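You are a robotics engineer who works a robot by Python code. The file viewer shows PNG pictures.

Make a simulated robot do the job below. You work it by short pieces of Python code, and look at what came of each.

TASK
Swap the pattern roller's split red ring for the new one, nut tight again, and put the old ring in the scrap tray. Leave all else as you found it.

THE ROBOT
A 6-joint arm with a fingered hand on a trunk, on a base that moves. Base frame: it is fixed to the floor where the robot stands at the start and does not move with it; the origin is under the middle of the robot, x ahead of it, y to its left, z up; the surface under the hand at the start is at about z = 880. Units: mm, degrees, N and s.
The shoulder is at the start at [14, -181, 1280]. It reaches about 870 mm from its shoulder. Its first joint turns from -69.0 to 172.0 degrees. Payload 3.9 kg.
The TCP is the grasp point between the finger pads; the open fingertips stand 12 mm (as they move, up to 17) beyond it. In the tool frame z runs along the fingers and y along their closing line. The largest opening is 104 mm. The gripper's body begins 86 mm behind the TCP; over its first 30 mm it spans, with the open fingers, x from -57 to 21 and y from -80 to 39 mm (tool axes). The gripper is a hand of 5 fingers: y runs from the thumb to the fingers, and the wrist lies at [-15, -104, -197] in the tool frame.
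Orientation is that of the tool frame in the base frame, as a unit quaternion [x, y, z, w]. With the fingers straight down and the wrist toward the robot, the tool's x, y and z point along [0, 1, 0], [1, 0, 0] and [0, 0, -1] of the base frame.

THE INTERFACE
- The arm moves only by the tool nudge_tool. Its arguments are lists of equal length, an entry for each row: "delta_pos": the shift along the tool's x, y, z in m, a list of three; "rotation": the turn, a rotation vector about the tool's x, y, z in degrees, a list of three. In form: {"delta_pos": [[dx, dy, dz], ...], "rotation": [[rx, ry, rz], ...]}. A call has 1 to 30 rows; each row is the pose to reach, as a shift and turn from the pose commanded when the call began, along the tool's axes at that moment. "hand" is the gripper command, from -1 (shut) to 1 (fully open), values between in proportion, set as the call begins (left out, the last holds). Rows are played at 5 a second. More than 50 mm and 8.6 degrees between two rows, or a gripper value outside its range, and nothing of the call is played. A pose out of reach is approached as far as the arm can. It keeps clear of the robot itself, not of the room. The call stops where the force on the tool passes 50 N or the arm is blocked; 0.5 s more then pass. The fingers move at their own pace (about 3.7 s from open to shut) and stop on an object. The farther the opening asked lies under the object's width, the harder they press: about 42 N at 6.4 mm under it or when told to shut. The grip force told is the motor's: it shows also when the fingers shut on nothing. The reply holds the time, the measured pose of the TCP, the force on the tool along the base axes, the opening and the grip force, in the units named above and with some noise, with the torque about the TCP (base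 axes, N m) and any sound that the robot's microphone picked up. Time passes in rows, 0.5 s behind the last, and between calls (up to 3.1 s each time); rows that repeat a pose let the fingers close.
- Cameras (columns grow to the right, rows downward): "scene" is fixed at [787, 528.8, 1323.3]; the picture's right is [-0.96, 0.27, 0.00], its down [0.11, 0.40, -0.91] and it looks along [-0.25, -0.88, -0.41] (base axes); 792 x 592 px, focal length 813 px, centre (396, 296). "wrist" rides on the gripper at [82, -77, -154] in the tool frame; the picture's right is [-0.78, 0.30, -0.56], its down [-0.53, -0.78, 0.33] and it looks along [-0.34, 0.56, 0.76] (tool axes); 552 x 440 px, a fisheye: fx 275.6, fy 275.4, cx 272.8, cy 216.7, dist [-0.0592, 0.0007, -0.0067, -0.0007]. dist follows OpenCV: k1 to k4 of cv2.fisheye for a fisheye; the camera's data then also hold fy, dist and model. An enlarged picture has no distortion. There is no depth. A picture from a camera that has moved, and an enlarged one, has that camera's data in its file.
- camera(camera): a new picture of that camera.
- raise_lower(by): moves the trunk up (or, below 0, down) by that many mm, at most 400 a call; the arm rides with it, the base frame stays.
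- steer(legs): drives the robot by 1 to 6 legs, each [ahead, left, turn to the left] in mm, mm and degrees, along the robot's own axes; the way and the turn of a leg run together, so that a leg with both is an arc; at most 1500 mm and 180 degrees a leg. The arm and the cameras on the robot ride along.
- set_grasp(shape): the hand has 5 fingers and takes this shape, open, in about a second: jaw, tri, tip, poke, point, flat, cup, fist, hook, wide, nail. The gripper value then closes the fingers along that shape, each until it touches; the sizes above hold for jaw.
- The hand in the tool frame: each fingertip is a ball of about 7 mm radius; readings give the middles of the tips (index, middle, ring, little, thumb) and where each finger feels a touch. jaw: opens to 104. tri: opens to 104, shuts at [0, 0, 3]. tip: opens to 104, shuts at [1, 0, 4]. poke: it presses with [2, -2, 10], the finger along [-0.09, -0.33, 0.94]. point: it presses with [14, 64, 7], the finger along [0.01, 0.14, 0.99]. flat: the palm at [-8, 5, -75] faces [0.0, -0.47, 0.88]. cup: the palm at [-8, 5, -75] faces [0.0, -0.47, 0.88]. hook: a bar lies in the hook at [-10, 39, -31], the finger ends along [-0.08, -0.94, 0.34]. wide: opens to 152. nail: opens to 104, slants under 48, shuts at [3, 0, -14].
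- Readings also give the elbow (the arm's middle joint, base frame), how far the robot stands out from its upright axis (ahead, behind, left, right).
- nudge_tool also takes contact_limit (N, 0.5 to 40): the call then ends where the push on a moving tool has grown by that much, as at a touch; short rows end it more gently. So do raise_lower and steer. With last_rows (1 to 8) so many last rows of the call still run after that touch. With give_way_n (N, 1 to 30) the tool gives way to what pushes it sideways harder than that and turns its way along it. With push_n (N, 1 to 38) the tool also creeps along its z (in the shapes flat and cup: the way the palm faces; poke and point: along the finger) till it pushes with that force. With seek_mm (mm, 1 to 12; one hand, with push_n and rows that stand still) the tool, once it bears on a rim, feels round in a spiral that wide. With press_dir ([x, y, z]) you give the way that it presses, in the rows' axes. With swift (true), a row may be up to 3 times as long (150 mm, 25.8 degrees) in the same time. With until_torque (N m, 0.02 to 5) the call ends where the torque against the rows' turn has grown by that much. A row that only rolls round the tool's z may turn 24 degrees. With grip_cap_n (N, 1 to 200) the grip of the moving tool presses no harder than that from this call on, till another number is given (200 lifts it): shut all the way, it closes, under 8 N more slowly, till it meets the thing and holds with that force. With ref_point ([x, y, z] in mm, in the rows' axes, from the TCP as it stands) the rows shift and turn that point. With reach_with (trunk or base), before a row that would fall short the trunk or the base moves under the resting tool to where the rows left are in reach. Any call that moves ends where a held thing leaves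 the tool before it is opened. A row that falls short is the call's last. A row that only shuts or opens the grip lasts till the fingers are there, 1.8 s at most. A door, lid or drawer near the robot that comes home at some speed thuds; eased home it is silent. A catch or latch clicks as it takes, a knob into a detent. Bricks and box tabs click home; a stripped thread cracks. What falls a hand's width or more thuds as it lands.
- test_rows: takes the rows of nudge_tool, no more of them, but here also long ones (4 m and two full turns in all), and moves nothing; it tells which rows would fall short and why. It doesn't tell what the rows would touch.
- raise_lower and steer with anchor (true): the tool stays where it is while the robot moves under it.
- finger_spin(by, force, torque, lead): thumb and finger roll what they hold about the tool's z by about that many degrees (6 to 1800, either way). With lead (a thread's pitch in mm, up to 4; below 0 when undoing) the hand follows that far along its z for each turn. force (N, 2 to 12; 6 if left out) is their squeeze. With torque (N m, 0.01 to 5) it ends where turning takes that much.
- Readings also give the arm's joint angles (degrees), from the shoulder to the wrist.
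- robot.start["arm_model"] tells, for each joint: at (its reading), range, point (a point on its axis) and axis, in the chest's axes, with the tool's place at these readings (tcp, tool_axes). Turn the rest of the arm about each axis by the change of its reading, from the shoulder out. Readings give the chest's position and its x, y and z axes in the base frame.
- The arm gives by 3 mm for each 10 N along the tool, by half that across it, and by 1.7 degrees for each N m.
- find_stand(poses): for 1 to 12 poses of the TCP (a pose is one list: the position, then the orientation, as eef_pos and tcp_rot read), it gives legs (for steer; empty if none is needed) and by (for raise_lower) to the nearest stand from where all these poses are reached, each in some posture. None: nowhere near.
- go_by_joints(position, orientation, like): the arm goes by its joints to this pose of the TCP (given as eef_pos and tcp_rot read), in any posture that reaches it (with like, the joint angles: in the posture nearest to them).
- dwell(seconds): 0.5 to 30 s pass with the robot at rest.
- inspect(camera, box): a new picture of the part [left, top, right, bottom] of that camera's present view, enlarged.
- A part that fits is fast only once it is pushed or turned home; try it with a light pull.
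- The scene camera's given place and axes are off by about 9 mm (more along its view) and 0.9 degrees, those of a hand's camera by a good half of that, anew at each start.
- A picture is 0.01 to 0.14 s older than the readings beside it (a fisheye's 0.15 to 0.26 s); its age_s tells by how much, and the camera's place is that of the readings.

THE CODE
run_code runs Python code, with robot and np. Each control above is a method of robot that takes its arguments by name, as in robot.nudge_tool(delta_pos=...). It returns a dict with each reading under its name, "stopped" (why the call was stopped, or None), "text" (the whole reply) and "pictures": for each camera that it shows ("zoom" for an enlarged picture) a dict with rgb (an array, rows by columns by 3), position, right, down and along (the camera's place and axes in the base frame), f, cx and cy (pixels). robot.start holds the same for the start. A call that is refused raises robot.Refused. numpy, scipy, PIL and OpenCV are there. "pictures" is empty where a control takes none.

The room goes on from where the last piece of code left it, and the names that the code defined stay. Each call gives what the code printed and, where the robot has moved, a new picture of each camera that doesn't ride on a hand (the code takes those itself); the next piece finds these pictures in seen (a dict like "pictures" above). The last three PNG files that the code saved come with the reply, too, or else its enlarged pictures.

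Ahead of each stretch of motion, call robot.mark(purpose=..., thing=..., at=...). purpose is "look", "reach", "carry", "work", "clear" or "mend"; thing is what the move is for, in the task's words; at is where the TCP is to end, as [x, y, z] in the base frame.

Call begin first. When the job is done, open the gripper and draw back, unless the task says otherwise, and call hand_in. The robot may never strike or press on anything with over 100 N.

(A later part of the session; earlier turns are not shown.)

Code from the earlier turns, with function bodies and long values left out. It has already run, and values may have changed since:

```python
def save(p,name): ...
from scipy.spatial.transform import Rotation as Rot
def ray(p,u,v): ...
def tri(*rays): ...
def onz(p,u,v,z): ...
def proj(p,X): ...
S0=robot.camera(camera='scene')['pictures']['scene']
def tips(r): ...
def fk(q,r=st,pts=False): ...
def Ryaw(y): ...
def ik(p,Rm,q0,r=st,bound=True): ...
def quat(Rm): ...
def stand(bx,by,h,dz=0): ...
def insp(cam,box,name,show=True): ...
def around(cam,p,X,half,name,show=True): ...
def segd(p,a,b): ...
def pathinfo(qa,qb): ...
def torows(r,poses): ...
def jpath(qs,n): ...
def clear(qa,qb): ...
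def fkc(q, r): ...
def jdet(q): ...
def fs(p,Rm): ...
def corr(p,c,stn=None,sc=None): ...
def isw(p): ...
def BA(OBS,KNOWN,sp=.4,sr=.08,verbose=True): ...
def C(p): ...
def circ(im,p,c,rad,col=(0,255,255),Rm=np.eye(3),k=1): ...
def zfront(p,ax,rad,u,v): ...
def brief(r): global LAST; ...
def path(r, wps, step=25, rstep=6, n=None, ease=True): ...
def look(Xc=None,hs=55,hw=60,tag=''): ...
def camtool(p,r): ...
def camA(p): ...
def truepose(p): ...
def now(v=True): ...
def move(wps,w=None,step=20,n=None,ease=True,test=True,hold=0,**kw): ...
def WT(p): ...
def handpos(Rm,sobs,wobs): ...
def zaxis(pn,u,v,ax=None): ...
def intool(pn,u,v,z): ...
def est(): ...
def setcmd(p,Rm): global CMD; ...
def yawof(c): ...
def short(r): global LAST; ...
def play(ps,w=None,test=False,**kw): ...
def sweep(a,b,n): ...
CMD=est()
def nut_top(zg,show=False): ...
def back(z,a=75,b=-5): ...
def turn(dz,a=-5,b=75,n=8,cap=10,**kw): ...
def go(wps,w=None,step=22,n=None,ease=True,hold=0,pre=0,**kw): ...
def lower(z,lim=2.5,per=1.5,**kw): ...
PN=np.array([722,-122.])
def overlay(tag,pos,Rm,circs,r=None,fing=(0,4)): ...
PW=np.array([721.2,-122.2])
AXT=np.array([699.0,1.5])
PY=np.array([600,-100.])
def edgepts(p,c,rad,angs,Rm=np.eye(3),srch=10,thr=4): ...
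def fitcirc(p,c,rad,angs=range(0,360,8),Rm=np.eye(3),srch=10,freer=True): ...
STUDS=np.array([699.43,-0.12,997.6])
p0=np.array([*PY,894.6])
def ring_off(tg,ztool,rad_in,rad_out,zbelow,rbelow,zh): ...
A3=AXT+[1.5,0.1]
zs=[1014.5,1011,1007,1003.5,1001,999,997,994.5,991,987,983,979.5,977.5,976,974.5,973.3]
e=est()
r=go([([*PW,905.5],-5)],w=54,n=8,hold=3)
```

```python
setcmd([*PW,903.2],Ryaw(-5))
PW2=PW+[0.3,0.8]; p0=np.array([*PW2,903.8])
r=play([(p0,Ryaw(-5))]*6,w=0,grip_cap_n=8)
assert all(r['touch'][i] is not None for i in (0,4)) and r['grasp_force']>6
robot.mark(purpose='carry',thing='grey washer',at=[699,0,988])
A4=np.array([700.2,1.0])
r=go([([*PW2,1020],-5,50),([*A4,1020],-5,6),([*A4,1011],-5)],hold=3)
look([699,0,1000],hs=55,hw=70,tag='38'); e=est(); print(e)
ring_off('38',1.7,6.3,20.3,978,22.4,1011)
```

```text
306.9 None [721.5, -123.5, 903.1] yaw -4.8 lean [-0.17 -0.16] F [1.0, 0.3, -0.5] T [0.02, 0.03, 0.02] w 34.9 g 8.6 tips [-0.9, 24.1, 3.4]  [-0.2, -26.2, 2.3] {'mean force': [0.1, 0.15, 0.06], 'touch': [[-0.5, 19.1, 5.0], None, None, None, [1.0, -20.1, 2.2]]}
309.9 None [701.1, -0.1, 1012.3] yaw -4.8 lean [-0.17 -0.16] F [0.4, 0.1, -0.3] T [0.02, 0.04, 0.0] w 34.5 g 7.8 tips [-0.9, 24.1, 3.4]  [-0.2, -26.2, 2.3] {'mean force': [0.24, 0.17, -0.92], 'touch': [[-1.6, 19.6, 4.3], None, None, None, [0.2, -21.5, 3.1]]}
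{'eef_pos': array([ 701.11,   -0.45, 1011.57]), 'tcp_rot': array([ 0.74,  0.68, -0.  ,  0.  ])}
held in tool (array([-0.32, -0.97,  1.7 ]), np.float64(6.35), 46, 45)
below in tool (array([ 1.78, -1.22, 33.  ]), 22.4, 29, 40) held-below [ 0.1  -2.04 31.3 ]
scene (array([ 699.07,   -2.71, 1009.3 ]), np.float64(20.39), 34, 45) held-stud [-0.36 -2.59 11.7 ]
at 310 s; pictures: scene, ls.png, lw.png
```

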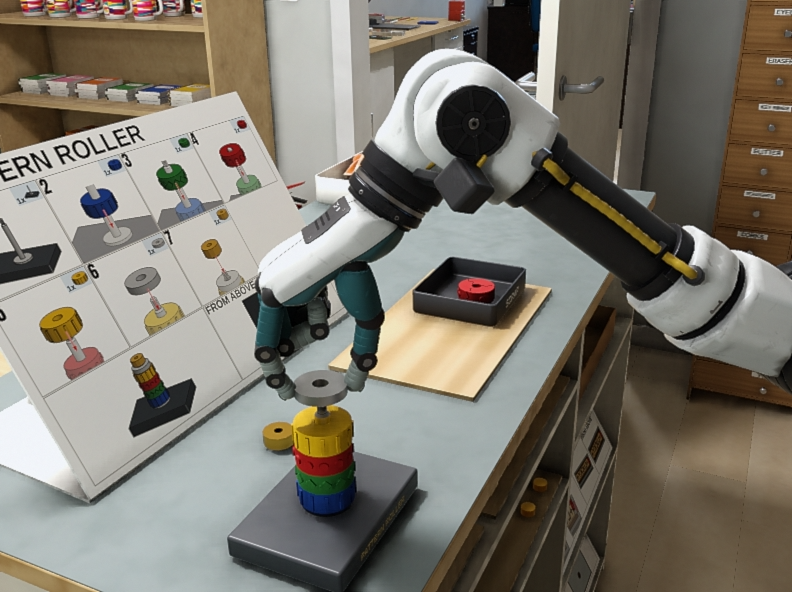

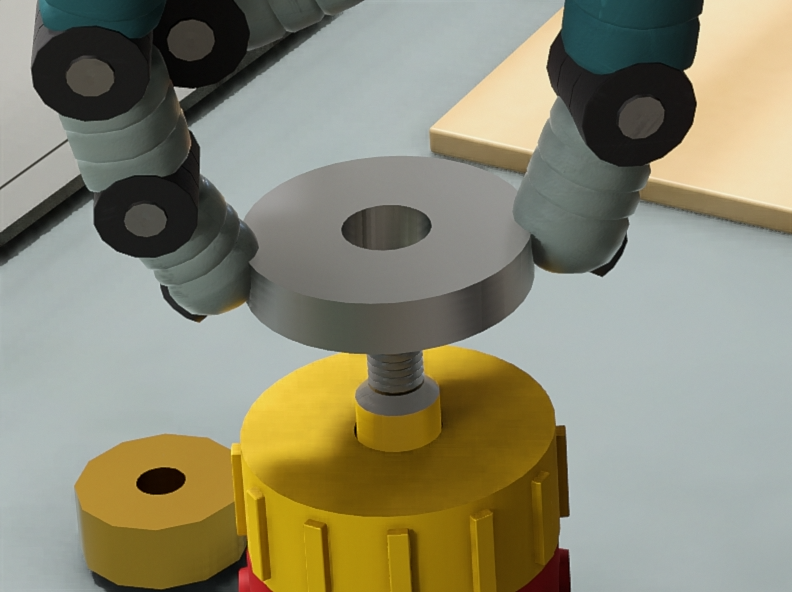

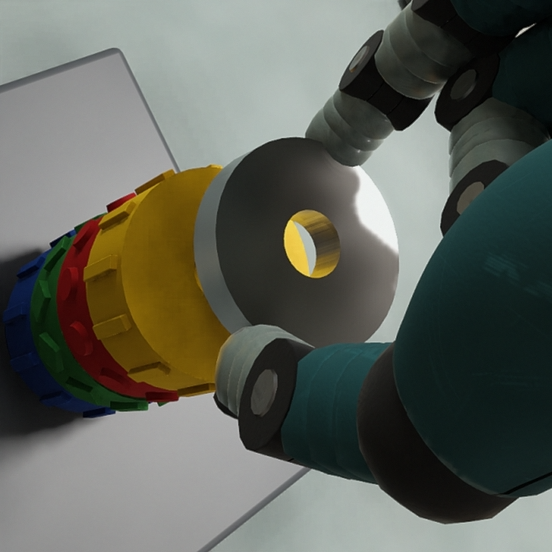

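```python
A4=A4+[0,1.5]
zs=[1009.5,1006,1002,998,995,993,991,989.5,988,986.8]
r=play([(np.array([*A4,z]),Ryaw(-5)) for z in zs],contact_limit=4)
e=est(); print(e)
if r['stopped']: setcmd([*A4,e['eef_pos'][2]-.4],Ryaw(-5))
look([699,0,988],hs=55,hw=70,tag='39'); print(fitcirc(C('s39'),[699.3,0,985.8],20.3),fitcirc(C('s14b'),[699.3,0,985.8],20.3))
```

```text
312.2 None [701.1, 1.3, 988.0] yaw -4.8 lean [-0.17 -0.16] F [-0.4, 0.6, -0.5] T [-0.02, -0.01, 0.0] w 32.4 g 8.7 tips [-0.9, 24.1, 3.4]  [-1.6, -26.2, 3.7] {'touch': [[-0.1, 19.0, 4.5], None, None, None, [-1.4, -19.8, 3.5]]}
{'eef_pos': array([701.37,   1.7 , 987.75]), 'tcp_rot': array([ 0.74,  0.68, -0.  , -0.  ])}
(array([699.16,  -2.55, 985.8 ]), np.float64(20.38), 30, 45) (array([699.36,  -0.06, 985.8 ]), np.float64(20.45), 41, 45)
at 312 s; pictures: scene, ls.png, lw.png
```

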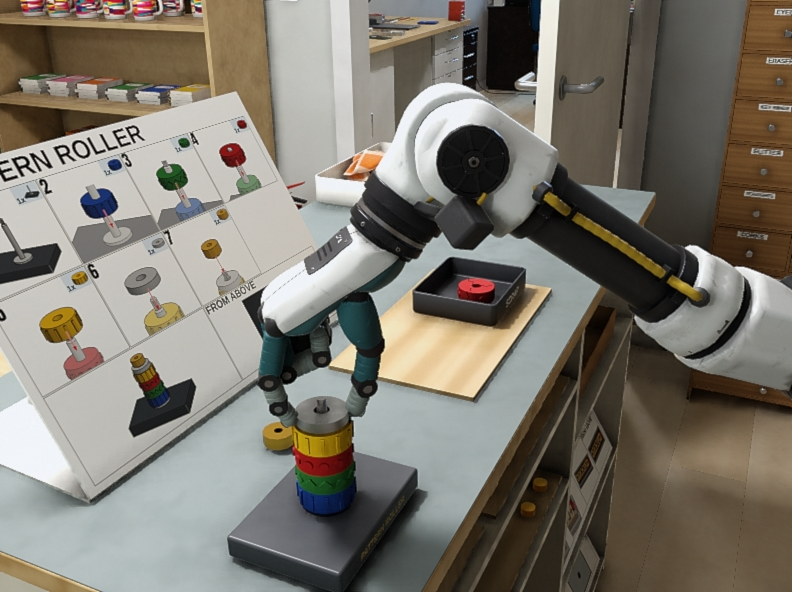

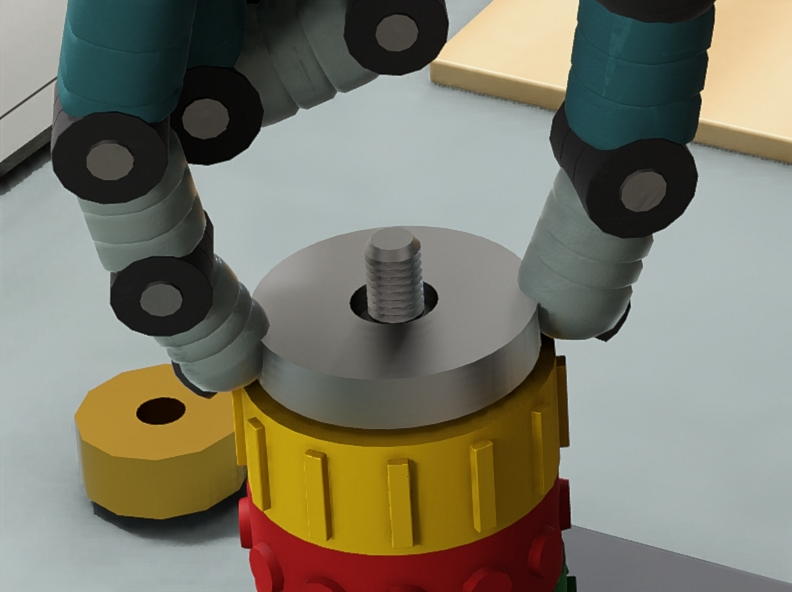

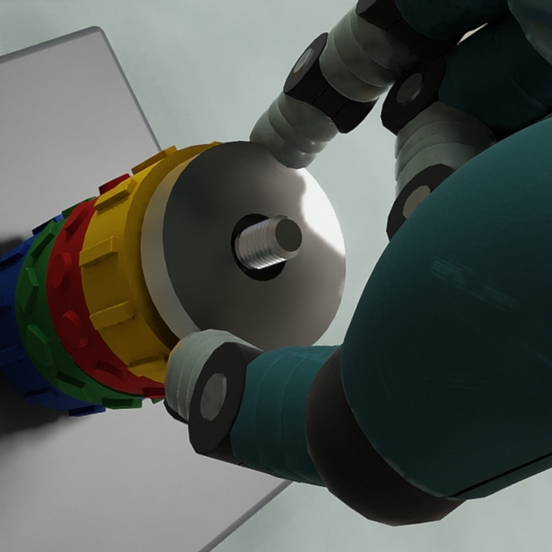

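```python
r=play([(np.array([*A4,985.4]),Ryaw(-5))])
setcmd([*A4,986.6],Ryaw(-5))
robot.mark(purpose='clear',thing='grey washer',at=[700,1,987])
play([(CMD['eef_pos'].copy(),Ryaw(-5))],w=48)
robot.mark(purpose='reach',thing='nut',at=[721,-123,894])
PN2=np.array([721.2,-121.8])
r=go([([*A4,1018],-5,12),([*PN2,1018],-5,50),([*PN2,896],-5)],hold=3)
print(est()); look([*PN,892],hs=45,tag='40')
for tg in('12','40'):
    print(tg,fitcirc(WT('w'+tg),[0.6,-1.5,-.5],4.25,srch=12),fitcirc(C('s'+tg),[720.4,-123,894.3],4.25,srch=8))
print('washer',fitcirc(C(around('scene',C(S0),[699,0,988],55,'y',False)),[699.3,0,985.8],20.3))
```

```text
312.8 None [699.9, 1.2, 987.4] yaw -4.8 lean [-0.17 -0.16] F [1.1, -0.8, 2.0] T [-0.01, -0.05, 0.01] w 34.0 g 7.9 tips [-0.9, 24.1, 3.4]  [-0.2, -26.7, 3.6] {'touch': [[-0.1, 20.6, 5.6], None, None, None, [0.6, -20.3, 2.9]]}
314.2 None [700.5, 1.0, 987.2] yaw -4.8 lean [-0.17 -0.16] F [-0.3, 0.9, -0.4] T [-0.04, 0.03, -0.03] w 48.5 g 0.1 tips [-0.8, 31.2, 4.5]  [0.8, -32.0, 3.0] {'mean force': [0.16, -0.13, 0.7]}
317.3 None [720.6, -123.2, 895.5] yaw -4.8 lean [-0.17 -0.16] F [-1.1, 0.5, -0.4] T [0.03, 0.02, -0.01] w 48.5 g 0.1 tips [-0.8, 31.2, 4.5]  [0.8, -32.0, 3.0] {'mean force': [-0.24, -0.57, 0.46]}
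{'eef_pos': array([ 720.49, -124.06,  895.36]), 'tcp_rot': array([-0.74, -0.68,  0.  ,  0.  ])}
12 (array([ 1.15, -1.36, -0.5 ]), np.float64(4.3), 46, 45) (array([ 719.92, -122.64,  894.3 ]), np.float64(4.25), 46, 45)
40 (array([ 2.64, -0.48, -0.5 ]), np.float64(4.29), 40, 45) (array([ 719.86, -122.62,  894.3 ]), np.float64(4.26), 46, 45)
washer (array([699.08,  -0.14, 985.8 ]), np.float64(20.46), 41, 45)
at 317 s; pictures: scene, ls.png, lw.png
```

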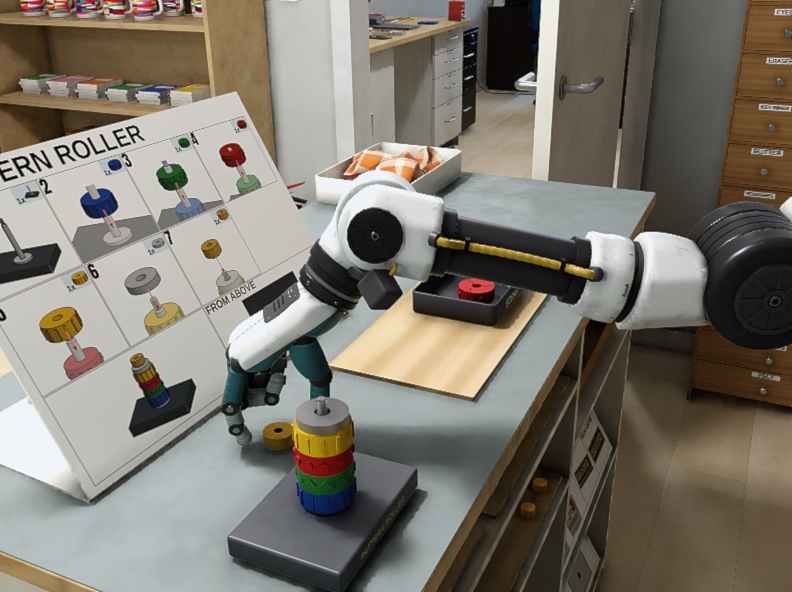

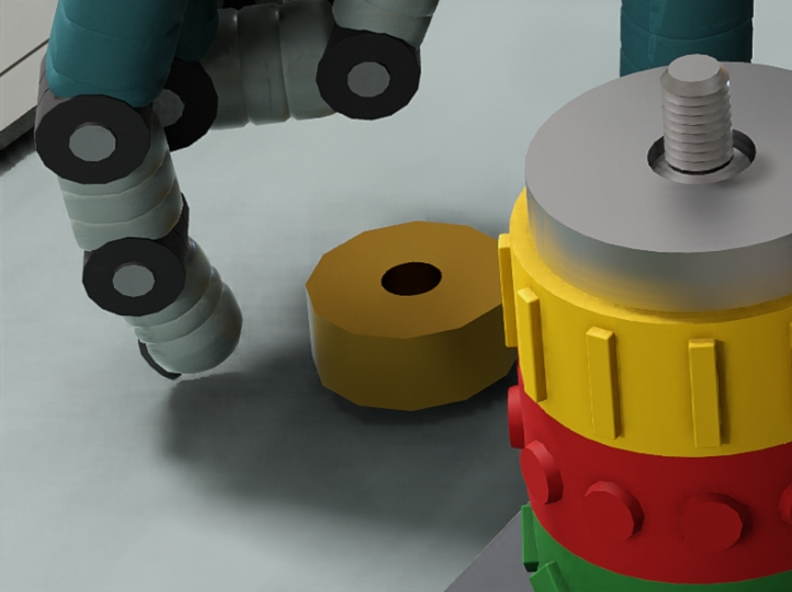

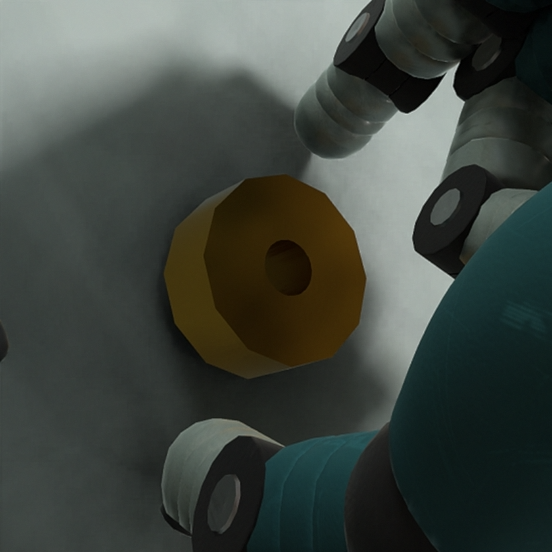

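```python
PN3=PN2+[0.7,1.8]; p0=np.array([*PN3,894.4])
r=play([(p0,Ryaw(-5))]*6,w=0,grip_cap_n=10)
assert all(r['touch'][i] is not None for i in (0,4)) and r['grasp_force']>7
look([*PN,892],hs=45,tag='41')
robot.mark(purpose='carry',thing='nut',at=[700,0,1006])
A5=np.array([700.2,1.5])
r=go([([*PN3,1024],-5,50),([*A5,1024],-5,6),([*A5,1016],-5)],hold=3)
look([699,0,1003],hs=50,hw=60,tag='42'); e=est(); print(e)
print(fitcirc(WT('w41'),[0.6,-1,-.8],4.25,srch=12))
ring_off('42',-1,4.25,4.25,985.8,20.4,1016)
```

```text
319.0 None [723.0, -123.4, 893.9] yaw -4.8 lean [-0.17 -0.16] F [-0.3, -0.2, -0.6] T [-0.02, 0.02, -0.04] w 27.5 g 9.9 tips [0.8, 17.2, 3.1]  [0.3, -21.6, 3.8] {'mean force': [-0.18, -0.09, -0.08], 'touch': [[0.8, 13.1, 3.6], None, None, None, [0.8, -16.1, 2.6]]}
322.0 None [701.3, 1.1, 1015.0] yaw -4.8 lean [-0.17 -0.16] F [0.2, -0.1, -0.4] T [0.01, 0.01, 0.01] w 27.3 g 9.7 tips [0.8, 17.2, 3.1]  [0.3, -21.6, 3.8] {'mean force': [0.37, 0.19, -0.82], 'touch': [[-0.2, 12.9, 3.9], None, None, None, [1.2, -15.9, 2.8]]}
{'eef_pos': array([ 701.97,    0.13, 1015.63]), 'tcp_rot': array([-0.74, -0.68,  0.  , -0.  ])}
(array([ 0.23, -1.61, -0.8 ]), np.float64(4.34), 37, 45)
held in tool (array([ 0.29, -1.71, -1.  ]), np.float64(4.34), 37, 45)
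below in tool (array([ 1.33, -2.12, 30.2 ]), 20.4, 39, 40) held-below [ 0.32 -1.   31.2 ]
scene (array([ 698.76,   -1.7 , 1017.  ]), np.float64(4.19), 46, 45) held-stud [-0.67 -1.58 19.4 ]
at 322 s; pictures: scene, ls.png, lw.png
```

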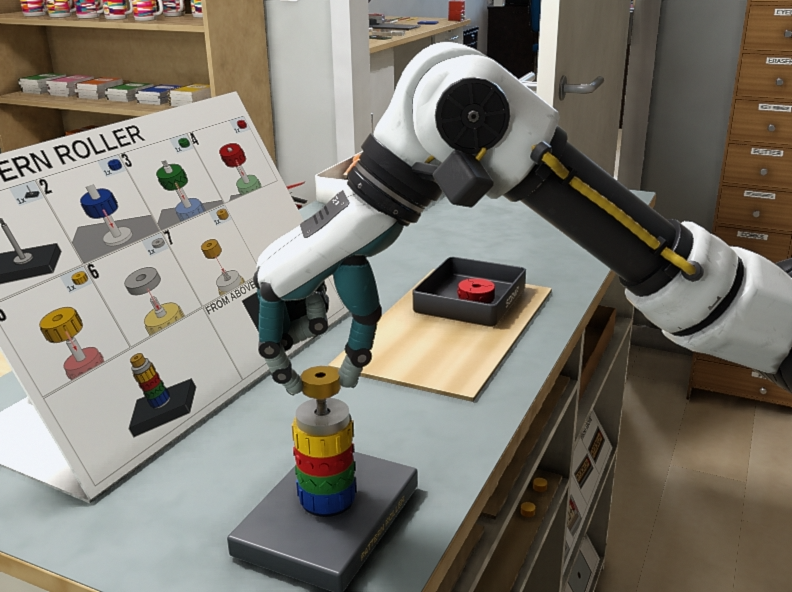

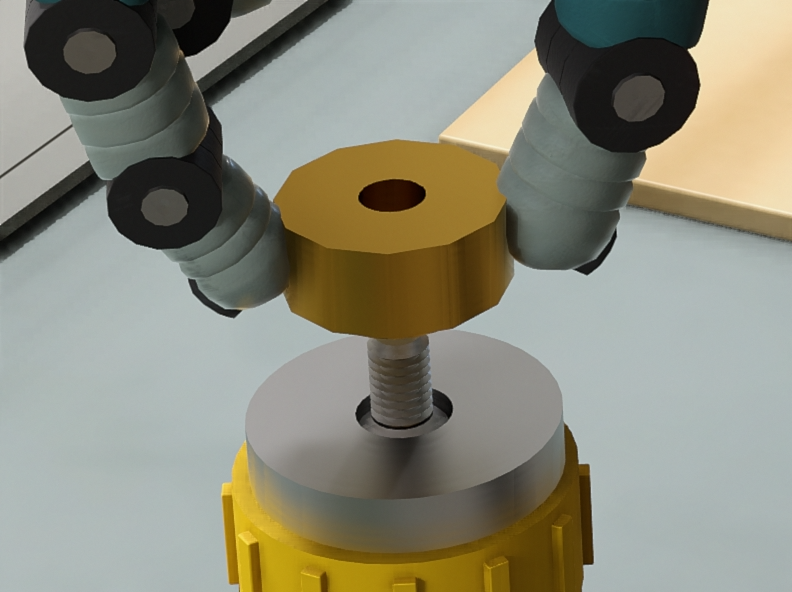

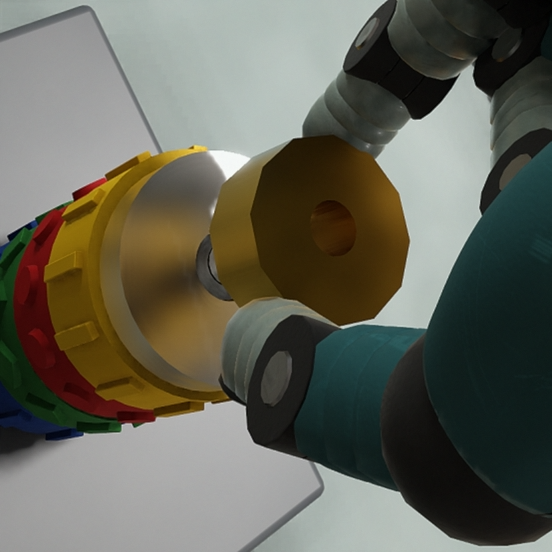

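```python
A5=A5+[0.3,0.8]
zs=[1015,1013.5,1012,1010.5,1009,1007.5,1006,1005,1004,1003.3]
r=play([(np.array([*A5,z]),Ryaw(-5)) for z in zs],contact_limit=3)
e=est(); print(e)
if r['stopped']: setcmd([*A5,e['eef_pos'][2]-.3],Ryaw(-5))
look([699,0,1000],hs=55,hw=60,tag='43'); print(nut_top(1006.1))
```

```text
324.6 stopped in row 10: the force on the tool changed by as much as was asked; the commanded pose now lies on the row's line, as far along as the tool got [700.3, 0.7, 1004.0] yaw -4.8 lean [-0.17 -0.16] F [-0.1, -0.9, 0.0] T [-0.02, 0.03, 0.0] w 27.1 g 9.7 tips [1.1, 16.8, 3.9]  [0.3, -21.6, 3.8] {'touch': [[0.1, 12.7, 4.1], None, None, None, [-0.4, -16.2, 3.1]], 'stopped in row 10': "the force on the tool changed by as much as was asked; the commanded pose now lies on the row's line, as far along as the tool got"}
{'eef_pos': array([ 701.32,    0.4 , 1003.9 ]), 'tcp_rot': array([ 0.74,  0.68, -0.  ,  0.  ])}
(1006.08, 0.44, 1533.0)
at 325 s; pictures: scene, ls.png, lw.png
```

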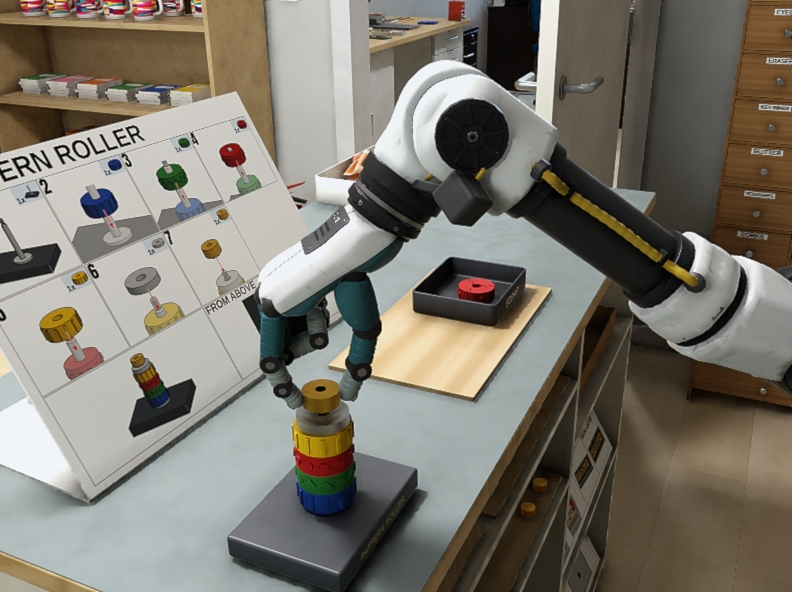

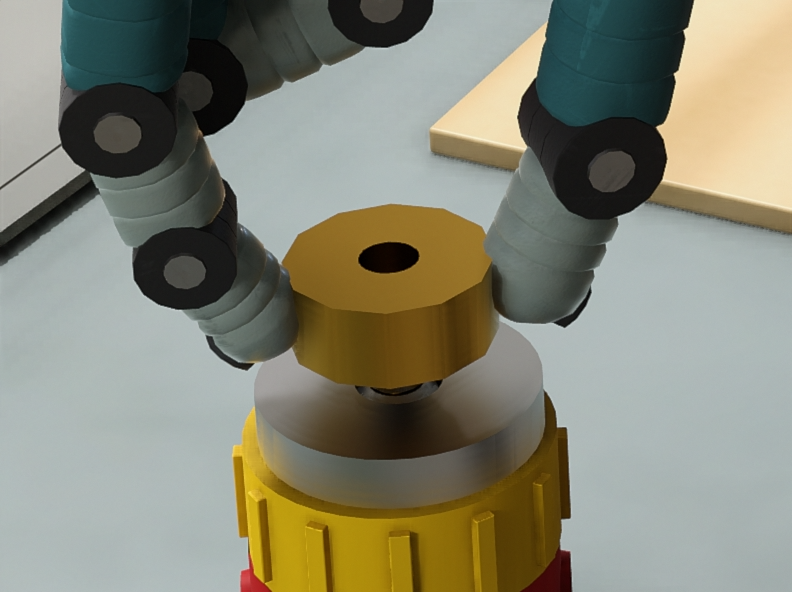

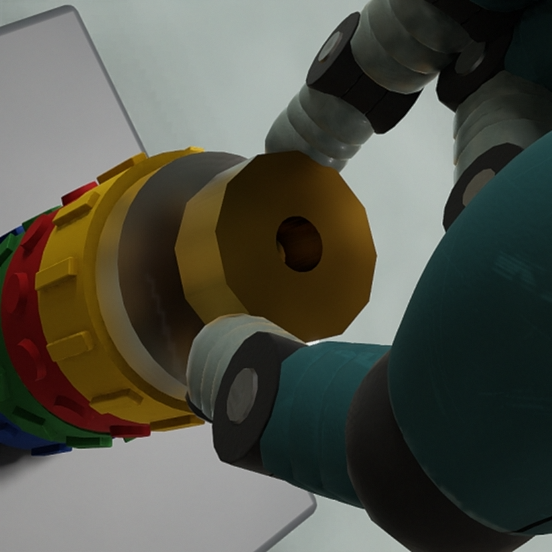

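```python
setcmd([*A5,1004.7],Ryaw(-5))
XA=np.array([699.3,1.8]); XB=np.array([700.2,1.0])
def pose(y,z): return (np.array([*(XA+(XB-XA)*(y+5)/80),z]),Ryaw(y))
def wind(z,b=75):
    p0=CMD['eef_pos'].copy(); a=yawof(CMD); n=max(2,int(np.ceil(abs(b-a)/13.4))); ys=sweep(a,b,n)
    return play([(p0,Ryaw(a))]+[pose(y,p0[2]+(z-p0[2])*(i+1)/n) for i,y in enumerate(ys)],w=37)
def screw(press=0,a=75,b=-5,n=8,cap=10,**kw):
    z=CMD['eef_pos'][2]
    return play([pose(a,z)]+[pose(y,z-press*min(1,(i+1)/2)-1.25*(a-y)/360) for i,y in enumerate(sweep(a,b,n))],w=0,grip_cap_n=cap,**kw)
robot.mark(purpose='work',thing='nut',at=[699,0,1000])
zN=1006.08
try:
  for i in range(2):
    r=wind(zN-1.3); assert not r['stopped']
    r=screw(press=.8); assert not r['stopped']
    z,e,a=nut_top(zN-.2); print('   NUT',z,e,a); zN=z
except robot.Refused as ex: print(ex)
look([699,0,1000],tag='44')
```

```text
327.8 None [702.2, 0.1, 1003.4] yaw 75.3 lean [-0.1   0.13] F [-0.7, -0.2, -0.2] T [-0.01, -0.03, -0.03] w 37.4 g 0.0 tips [0.6, 25.8, 4.1]  [-1.1, -26.2, 3.0] {}
330.8 None [700.3, 0.3, 1002.7] yaw -4.8 lean [ 0.08 -0.08] F [1.0, 0.6, 1.7] T [0.03, 0.01, 0.01] w 24.7 g 8.2 tips [-0.1, 18.6, 4.1]  [0.1, -20.9, 3.3] {'touch': [[-0.2, 13.9, 4.1], None, None, None, [-0.7, -14.8, 2.9]]}
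   NUT 1005.83 0.44 1527.0
333.3 None [700.1, -0.7, 1003.6] yaw 75.3 lean [0.14 0.21] F [-0.3, -0.5, -0.1] T [0.03, 0.03, -0.03] w 37.0 g 0.0 tips [-0.2, 25.1, 4.1]  [-0.1, -25.8, 3.3] {}
336.2 None [699.7, -0.4, 1003.9] yaw -5.3 lean [ 0.16 -0.01] F [3.4, -2.5, -0.3] T [0.01, -0.04, 0.03] w 23.8 g 10.0 tips [0.3, 19.0, 3.7]  [0.5, -20.3, 3.6] {'touch': [[1.0, 14.8, 3.7], None, None, None, [1.4, -13.2, 2.6]]}
   NUT 1005.54 0.43 1532.0
at 336 s; pictures: scene, ls.png, lw.png
```

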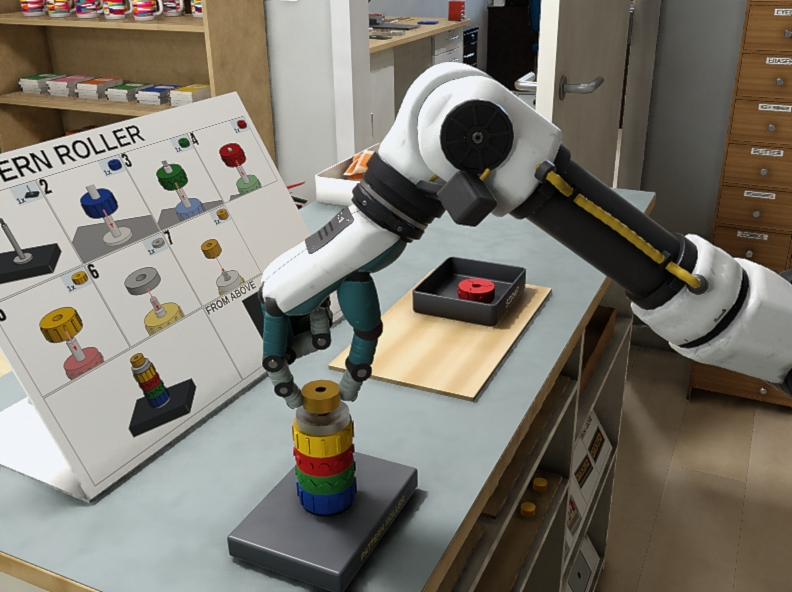

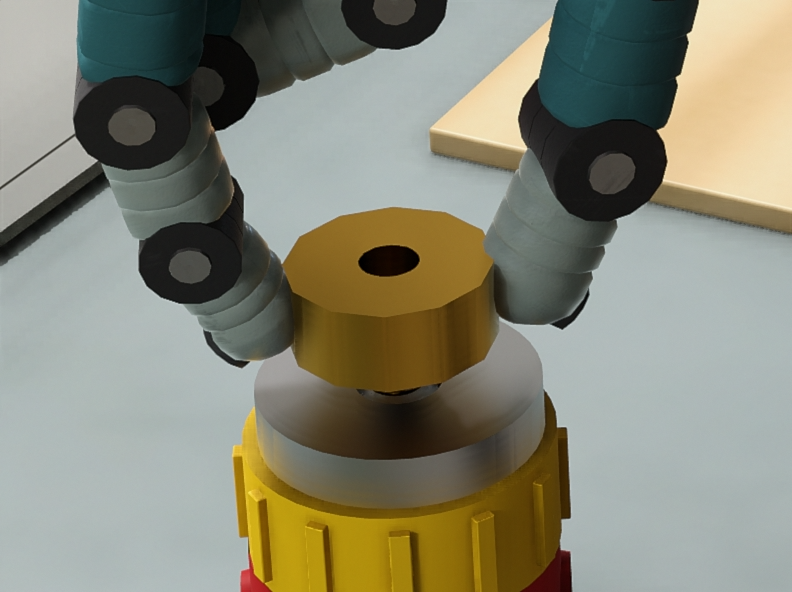

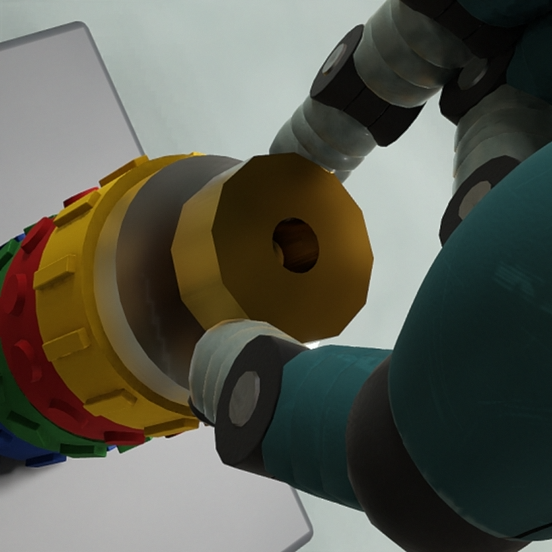

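```python
XA=XA+[.5,-.4]
for i in range(17):
    r=wind(zN-1.0); assert not r['stopped']
    r=screw(); assert not r['stopped']
    z,e,a=nut_top(zN-.28); print('   NUT',z,e,a)
    dz=zN-z; zN=z
    XA=XA+np.clip(np.array(r['wrist_force'][:2])*.05,-.2,.2)
    if dz<.15 or zN<1001.55 or abs(r['wrist_torque'][2])>.12: break
look([699,0,1000],tag='45')
```

```text
338.7 None [700.1, 0.3, 1004.3] yaw 75.2 lean [-0.08  0.24] F [0.3, -0.1, 0.1] T [0.01, -0.02, 0.0] w 39.0 g 0.0 tips [-0.5, 26.0, 3.8]  [0.0, -25.6, 2.4] {}
341.8 None [699.9, 0.2, 1004.2] yaw -4.9 lean [0.25 0.23] F [1.3, -0.8, -0.5] T [0.0, 0.0, -0.03] w 25.1 g 10.1 tips [-0.9, 19.2, 4.2]  [-1.0, -20.3, 3.1] {'touch': [[0.3, 15.8, 3.8], None, None, None, [-1.2, -14.3, 3.6]]}
   NUT 1005.31 0.43 1536.0
344.2 None [700.4, -0.2, 1004.2] yaw 75.1 lean [-0.18  0.37] F [0.1, 0.2, -0.3] T [0.0, 0.0, -0.03] w 36.7 g 0.1 tips [-0.9, 25.0, 4.3]  [0.5, -26.2, 2.7] {}
347.1 None [700.1, 1.4, 1002.8] yaw -4.9 lean [ 0.16 -0.01] F [0.5, -0.6, -0.4] T [0.01, -0.01, 0.02] w 25.3 g 10.3 tips [0.2, 19.2, 3.8]  [-1.0, -19.7, 3.2] {'touch': [[-0.7, 14.4, 3.5], None, None, None, [-0.4, -14.5, 2.6]]}
   NUT 1005.04 0.45 1525.5
349.6 None [699.3, -0.5, 1003.7] yaw 75.5 lean [-0.11  0.01] F [0.7, -0.9, 0.3] T [-0.02, 0.04, 0.0] w 37.1 g 0.0 tips [-0.2, 25.2, 5.2]  [-0.3, -25.5, 2.9] {}
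352.5 None [700.2, 0.2, 1003.1] yaw -4.8 lean [ 0.08 -0.08] F [1.1, -0.4, -0.5] T [0.0, 0.04, 0.04] w 25.8 g 10.6 tips [0.9, 19.1, 3.6]  [-0.1, -20.5, 3.1] {'touch': [[1.6, 13.7, 3.1], None, None, None, [-0.9, -15.5, 2.4]]}
   NUT 1004.78 0.45 1541.5
355.4 None [699.9, -0.5, 1003.6] yaw 75.3 lean [ 0.23 -0.03] F [0.5, 0.4, 0.4] T [0.0, -0.03, -0.04] w 35.0 g 0.0 tips [-0.2, 24.0, 4.3]  [-0.9, -24.9, 2.8] {}
358.4 None [699.9, 0.4, 1003.2] yaw -5.2 lean [0.17 0.15] F [-0.1, -1.1, 1.1] T [-0.01, -0.01, 0.03] w 22.9 g 10.2 tips [-0.2, 19.1, 4.1]  [-1.2, -19.5, 2.4] {'touch': [[0.9, 14.8, 3.9], None, None, None, [0.4, -14.5, 3.4]]}
   NUT 1004.46 0.45 1525.5
361.1 None [700.6, -0.5, 1002.7] yaw 75.4 lean [0.26 0.2 ] F [0.2, -0.5, -0.5] T [-0.01, 0.0, 0.0] w 35.7 g 0.0 tips [-0.1, 25.6, 5.2]  [-0.2, -26.5, 3.4] {}
363.9 None [700.5, -1.4, 1002.5] yaw -5.4 lean [ 0.32 -0.02] F [-0.2, -2.8, -0.4] T [0.03, -0.01, 0.04] w 23.9 g 10.0 tips [-0.1, 18.7, 4.3]  [-0.4, -19.2, 3.7] {'touch': [[0.9, 14.2, 4.3], None, None, None, [1.4, -15.4, 3.5]]}
   NUT 1004.23 0.43 1525.5
366.3 None [700.9, -0.0, 1003.1] yaw 75.3 lean [0. 0.] F [0.6, -0.6, 0.7] T [0.0, -0.01, 0.01] w 36.1 g 0.1 tips [0.7, 26.3, 4.1]  [0.0, -26.0, 2.8] {}
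369.1 None [700.4, -0.3, 1002.6] yaw -4.8 lean [-0.08  0.08] F [-0.1, 0.2, -0.3] T [0.02, -0.02, 0.03] w 23.6 g 10.2 tips [-0.2, 18.3, 3.9]  [-0.9, -20.2, 2.8] {'touch': [[-0.2, 14.4, 3.8], None, None, None, [-0.2, -15.1, 2.7]]}
   NUT 1003.96 0.45 1530.5
371.7 None [700.9, 0.2, 1001.8] yaw 75.1 lean [-0.11  0.01] F [-0.1, -0.2, 0.4] T [0.02, 0.0, 0.0] w 35.7 g 0.1 tips [0.2, 26.5, 3.7]  [0.0, -26.2, 3.2] {}
374.6 None [699.8, 0.7, 1000.2] yaw -4.8 lean [ 0.16 -0.17] F [0.6, -1.2, -0.1] T [0.01, -0.03, 0.03] w 23.1 g 9.9 tips [0.0, 17.9, 3.6]  [-0.6, -21.1, 2.9] {'touch': [[0.6, 13.8, 3.5], None, None, None, [0.2, -15.7, 3.0]]}
   NUT 1003.7 0.43 1526.0
377.1 None [701.1, 1.1, 1002.1] yaw 75.4 lean [-0.11  0.01] F [-0.3, 0.3, 0.4] T [0.0, 0.02, 0.01] w 36.3 g 0.2 tips [0.5, 25.9, 4.5]  [0.2, -27.3, 2.8] {}
380.0 None [700.0, -0.6, 1001.3] yaw -5.1 lean [0.01 0.32] F [0.8, 0.7, 0.6] T [0.04, -0.01, 0.03] w 23.3 g 9.5 tips [1.8, 18.1, 4.7]  [-1.0, -20.0, 2.7] {'touch': [[0.4, 14.3, 4.1], None, None, None, [-1.0, -15.4, 3.6]]}
   NUT 1003.41 0.42 1527.0
382.5 None [700.3, -0.6, 1001.3] yaw 75.4 lean [-0.1   0.13] F [0.1, 0.1, -0.3] T [-0.01, -0.01, 0.0] w 35.7 g 0.0 tips [0.1, 26.0, 3.9]  [-0.8, -26.3, 3.2] {}
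385.4 None [700.2, -0.7, 1000.9] yaw -5.2 lean [0.09 0.24] F [0.4, -0.5, -0.2] T [-0.01, -0.01, 0.03] w 22.2 g 10.0 tips [0.4, 18.4, 4.1]  [-0.4, -19.4, 3.0] {'touch': [[0.4, 14.3, 3.8], None, None, None, [-0.1, -15.3, 3.0]]}
   NUT 1003.14 0.45 1537.0
388.0 None [700.1, 1.9, 1001.3] yaw 75.1 lean [0.01 0.11] F [0.9, 1.1, -0.4] T [0.01, 0.0, 0.02] w 35.4 g 0.2 tips [-0.1, 26.2, 4.1]  [-0.2, -25.9, 2.2] {}
390.9 None [700.2, -0.4, 1001.8] yaw -4.8 lean [0.34 0.31] F [0.3, -0.7, 0.8] T [0.0, 0.05, 0.0] w 24.2 g 10.0 tips [0.0, 19.3, 4.4]  [0.0, -20.4, 3.0] {'touch': [[0.7, 14.2, 3.8], None, None, None, [-1.4, -14.9, 2.5]]}
   NUT 1002.91 0.42 1524.5
393.4 None [699.8, -0.3, 1001.1] yaw 75.2 lean [-0.2   0.26] F [-0.3, -0.3, 0.4] T [-0.01, 0.0, -0.02] w 36.9 g 0.1 tips [-0.2, 26.4, 4.3]  [0.1, -25.9, 3.4] {}
396.3 None [700.7, -0.9, 1001.2] yaw -5.1 lean [ 0.16 -0.01] F [0.6, 1.3, 0.6] T [-0.02, -0.02, 0.02] w 24.6 g 10.6 tips [-0.5, 18.3, 3.6]  [-0.3, -21.6, 3.0] {'touch': [[0.0, 14.0, 4.4], None, None, None, [1.1, -14.4, 2.8]]}
   NUT 1002.61 0.44 1522.5
398.8 None [700.9, -0.2, 999.6] yaw 75.1 lean [-0.1   0.13] F [-0.3, 0.0, 0.2] T [0.01, 0.02, 0.03] w 37.0 g 0.0 tips [-0.5, 25.4, 4.1]  [0.2, -27.0, 2.8] {}
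401.8 None [700.9, -1.1, 999.9] yaw -5.1 lean [0.09 0.24] F [0.0, -0.2, 0.3] T [-0.02, 0.02, 0.03] w 23.6 g 9.9 tips [1.3, 18.2, 3.4]  [0.0, -20.7, 3.0] {'touch': [[0.5, 14.3, 3.9], None, None, None, [-1.2, -16.2, 3.0]]}
   NUT 1002.38 0.44 1542.0
404.3 None [700.8, -0.6, 1000.8] yaw 75.3 lean [0.03 0.23] F [-0.5, -0.4, 0.3] T [0.0, 0.01, 0.01] w 35.5 g 0.0 tips [0.3, 26.4, 4.2]  [0.0, -26.8, 3.1] {}
407.2 None [701.3, -0.8, 1000.7] yaw -5.0 lean [0.33 0.15] F [1.0, -1.6, 0.6] T [0.0, -0.04, 0.04] w 20.1 g 10.1 tips [0.6, 18.4, 4.2]  [0.0, -20.3, 2.3] {'touch': [[0.3, 14.0, 4.5], None, None, None, [-0.5, -14.8, 2.6]]}
   NUT 1002.09 0.44 1526.5
409.7 None [700.3, -0.4, 1000.8] yaw 75.4 lean [-0.1   0.13] F [0.0, -0.5, -0.9] T [0.03, 0.0, -0.02] w 35.9 g 0.1 tips [-0.1, 25.6, 4.4]  [-0.1, -26.8, 3.0] {}
412.6 None [700.3, 0.5, 1000.1] yaw -4.9 lean [0.49 0.14] F [1.4, -0.7, 1.5] T [0.01, -0.01, 0.06] w 23.7 g 10.3 tips [0.7, 18.8, 4.5]  [-0.5, -19.7, 2.7] {'touch': [[-1.5, 14.9, 4.1], None, None, None, [-0.3, -14.5, 3.0]]}
   NUT 1001.81 0.45 1524.5
415.1 None [700.5, 0.4, 1000.1] yaw 75.1 lean [-0.11  0.01] F [-0.4, 0.3, -0.4] T [-0.01, 0.03, 0.0] w 38.8 g 0.1 tips [-0.7, 25.7, 4.2]  [-0.4, -25.9, 3.1] {}
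418.2 None [700.6, -1.3, 1000.1] yaw -4.9 lean [0.08 0.08] F [-0.4, 0.4, 1.8] T [0.01, -0.03, 0.02] w 24.0 g 10.3 tips [0.6, 18.7, 4.4]  [-0.3, -20.3, 2.4] {'touch': [[1.3, 13.7, 3.3], None, None, None, [-0.2, -15.0, 3.3]]}
   NUT 1001.53 0.4 1527.0
at 418 s; pictures: scene, ls.png, lw.png
```

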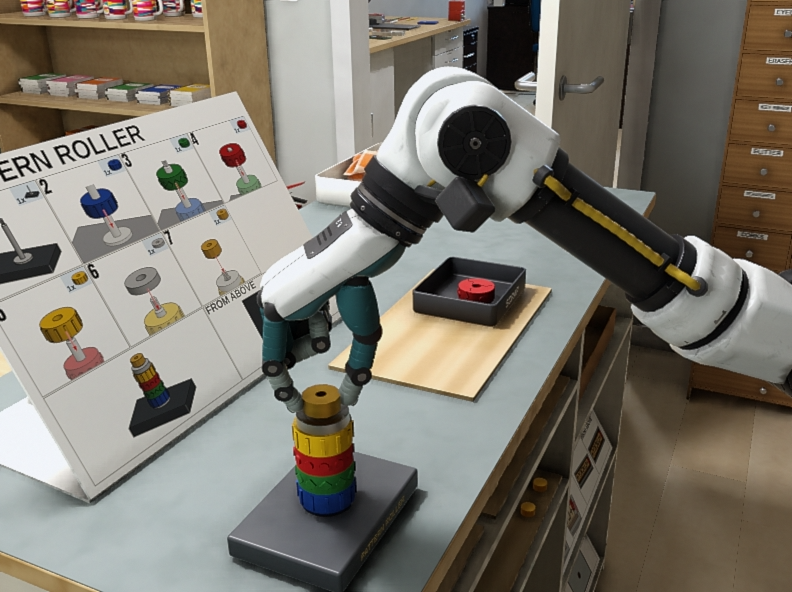

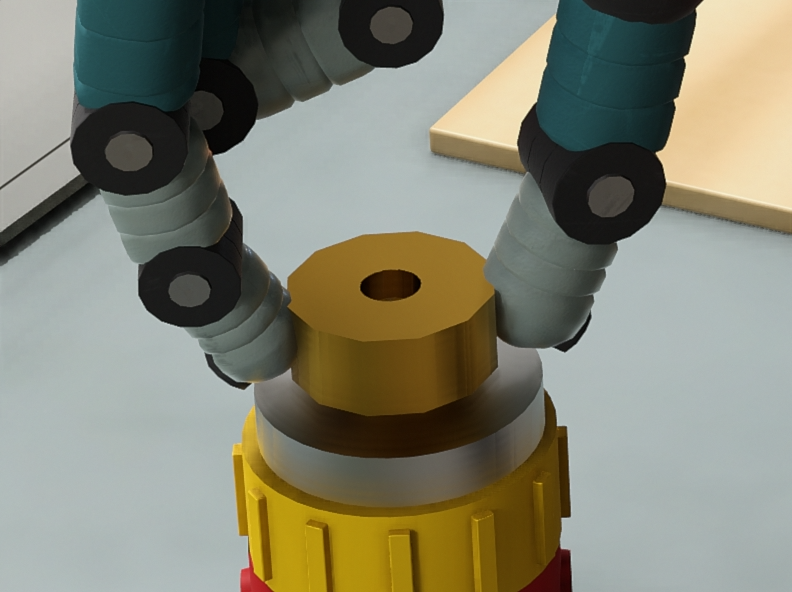

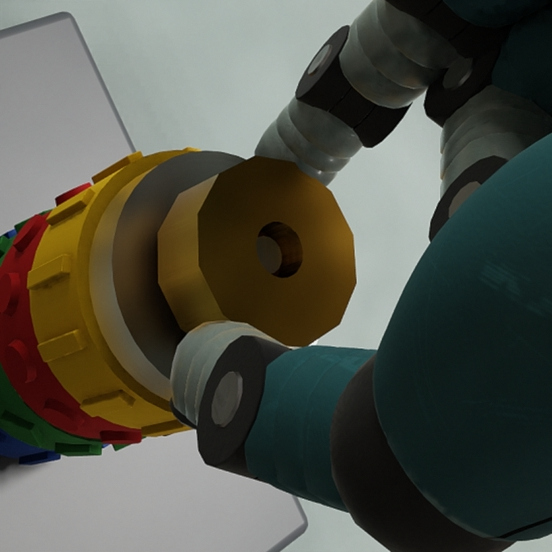

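```python
def nut_state(pn,zg):
    p=C(pn); c,rad,n,_=fitcirc(p,[699.25,.2,zg],4.25,srch=5)
    z,_=zaxis(pn,*proj(p,c)); c=onz(p,*proj(p,c),z)
    pts=edgepts(p,c,14.8,list(range(25,140,2))+list(range(205,320,2)),srch=5,thr=2.5); Q=np.array([onz(p,*u,z)[:2]-c[:2] for u in pts])
    th=np.degrees(np.arctan2(Q[:,1],Q[:,0])); rr=np.linalg.norm(Q,axis=1); best=[]
    A=np.c_[np.ones(len(th)),np.cos(np.radians(th)),np.sin(np.radians(th))]
    for a in np.arange(0,30,.5):
        d=rr*np.cos(np.radians((th-a)%30-15)); d=d-A@np.linalg.lstsq(A,d,rcond=None)[0]; best.append((np.mean(np.minimum(np.abs(d),.3)),a))
    return float(z),min(best)[1],round(min(best)[0],3)
print('start',nut_state('s4',1001.1),nut_state('s3',1001.1),'after 1st spin',nut_state('s6',1002.2),'now',nut_state('s45',1001.5))
r=wind(1000.9); assert not r['stopped']
r=screw(cap=14,n=10,until_torque=0.18)
if r['stopped']: setcmd(*pose(yawof(est()),CMD['eef_pos'][2]))
look([699,0,1000],tag='46'); print(nut_state('s46',1001.25))
```

```text
start (1001.05, np.float64(18.5), np.float64(0.04)) (1001.04, np.float64(18.5), np.float64(0.041)) after 1st spin (1002.26, np.float64(8.0), np.float64(0.039)) now (1001.54, np.float64(3.5), np.float64(0.032))
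420.7 None [699.8, 0.5, 999.8] yaw 75.2 lean [-0.08  0.24] F [-0.5, 0.4, 0.4] T [0.0, -0.03, 0.01] w 36.1 g 0.1 tips [-0.5, 26.6, 3.6]  [-0.2, -27.2, 2.2] {}
424.2 None [700.4, 0.6, 999.3] yaw -4.9 lean [0.25 0.07] F [0.8, -1.0, 0.0] T [0.0, 0.01, -0.01] w 21.8 g 14.4 tips [-0.3, 18.0, 3.6]  [0.4, -19.8, 3.2] {'touch': [[-0.1, 13.3, 3.9], None, None, None, [1.3, -14.6, 2.7]]}
(1001.25, np.float64(12.5), np.float64(0.041))
at 424 s; pictures: scene, ls.png, lw.png
```

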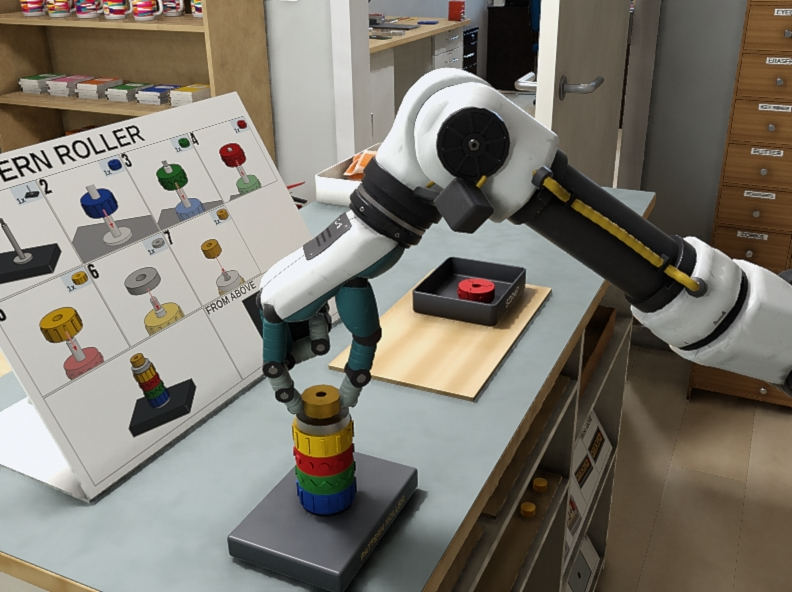

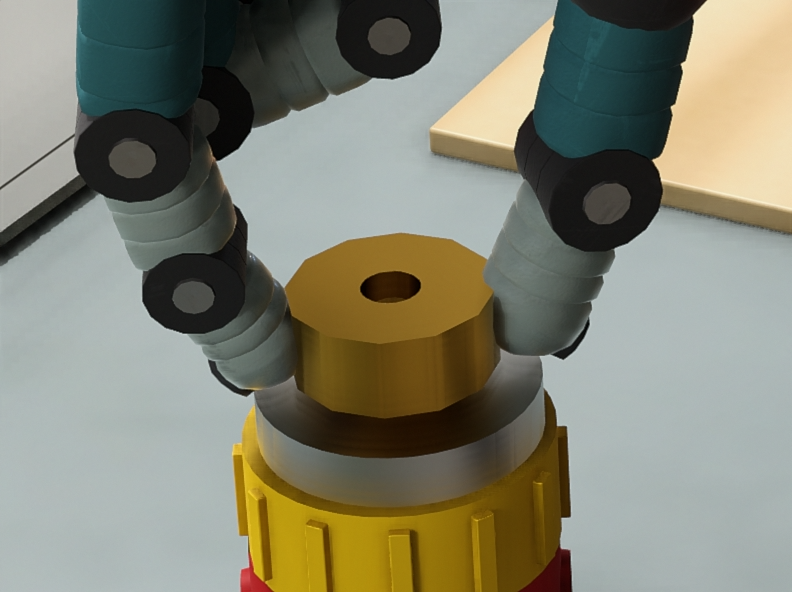

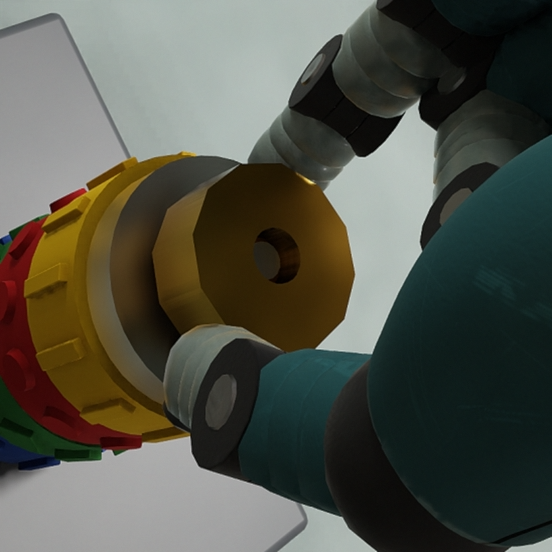

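```python
r=wind(1000.8); assert not r['stopped']
ys=[75,75,69,60,50,41,34,29,25,22,19,16,13,10,7,4,1,-2,-5]
r=play([pose(y,1000.8-1.25*(75-y)/360) for y in ys],w=0,grip_cap_n=20,until_torque=0.3)
if r['stopped']: setcmd(*pose(yawof(est()),1000.6))
look([699,0,1000],tag='47'); print(nut_state('s47',1001.05))
```

```text
426.7 None [700.2, 0.9, 999.2] yaw 75.3 lean [0.13 0.1 ] F [0.8, 0.3, -0.5] T [0.0, 0.02, 0.02] w 36.4 g 0.2 tips [0.1, 25.7, 4.1]  [-0.6, -27.3, 2.8] {}
431.6 None [700.0, 0.5, 999.1] yaw -5.0 lean [0.08 0.08] F [1.4, -1.4, 0.0] T [0.04, -0.01, 0.1] w 21.7 g 19.9 tips [3.1, 18.6, 3.8]  [1.3, -20.0, 3.2] {'touch': [[1.7, 13.9, 4.5], None, None, None, [2.1, -15.6, 2.9]]}
(1000.96, np.float64(16.0), np.float64(0.04))
at 432 s; pictures: scene, ls.png, lw.png
```

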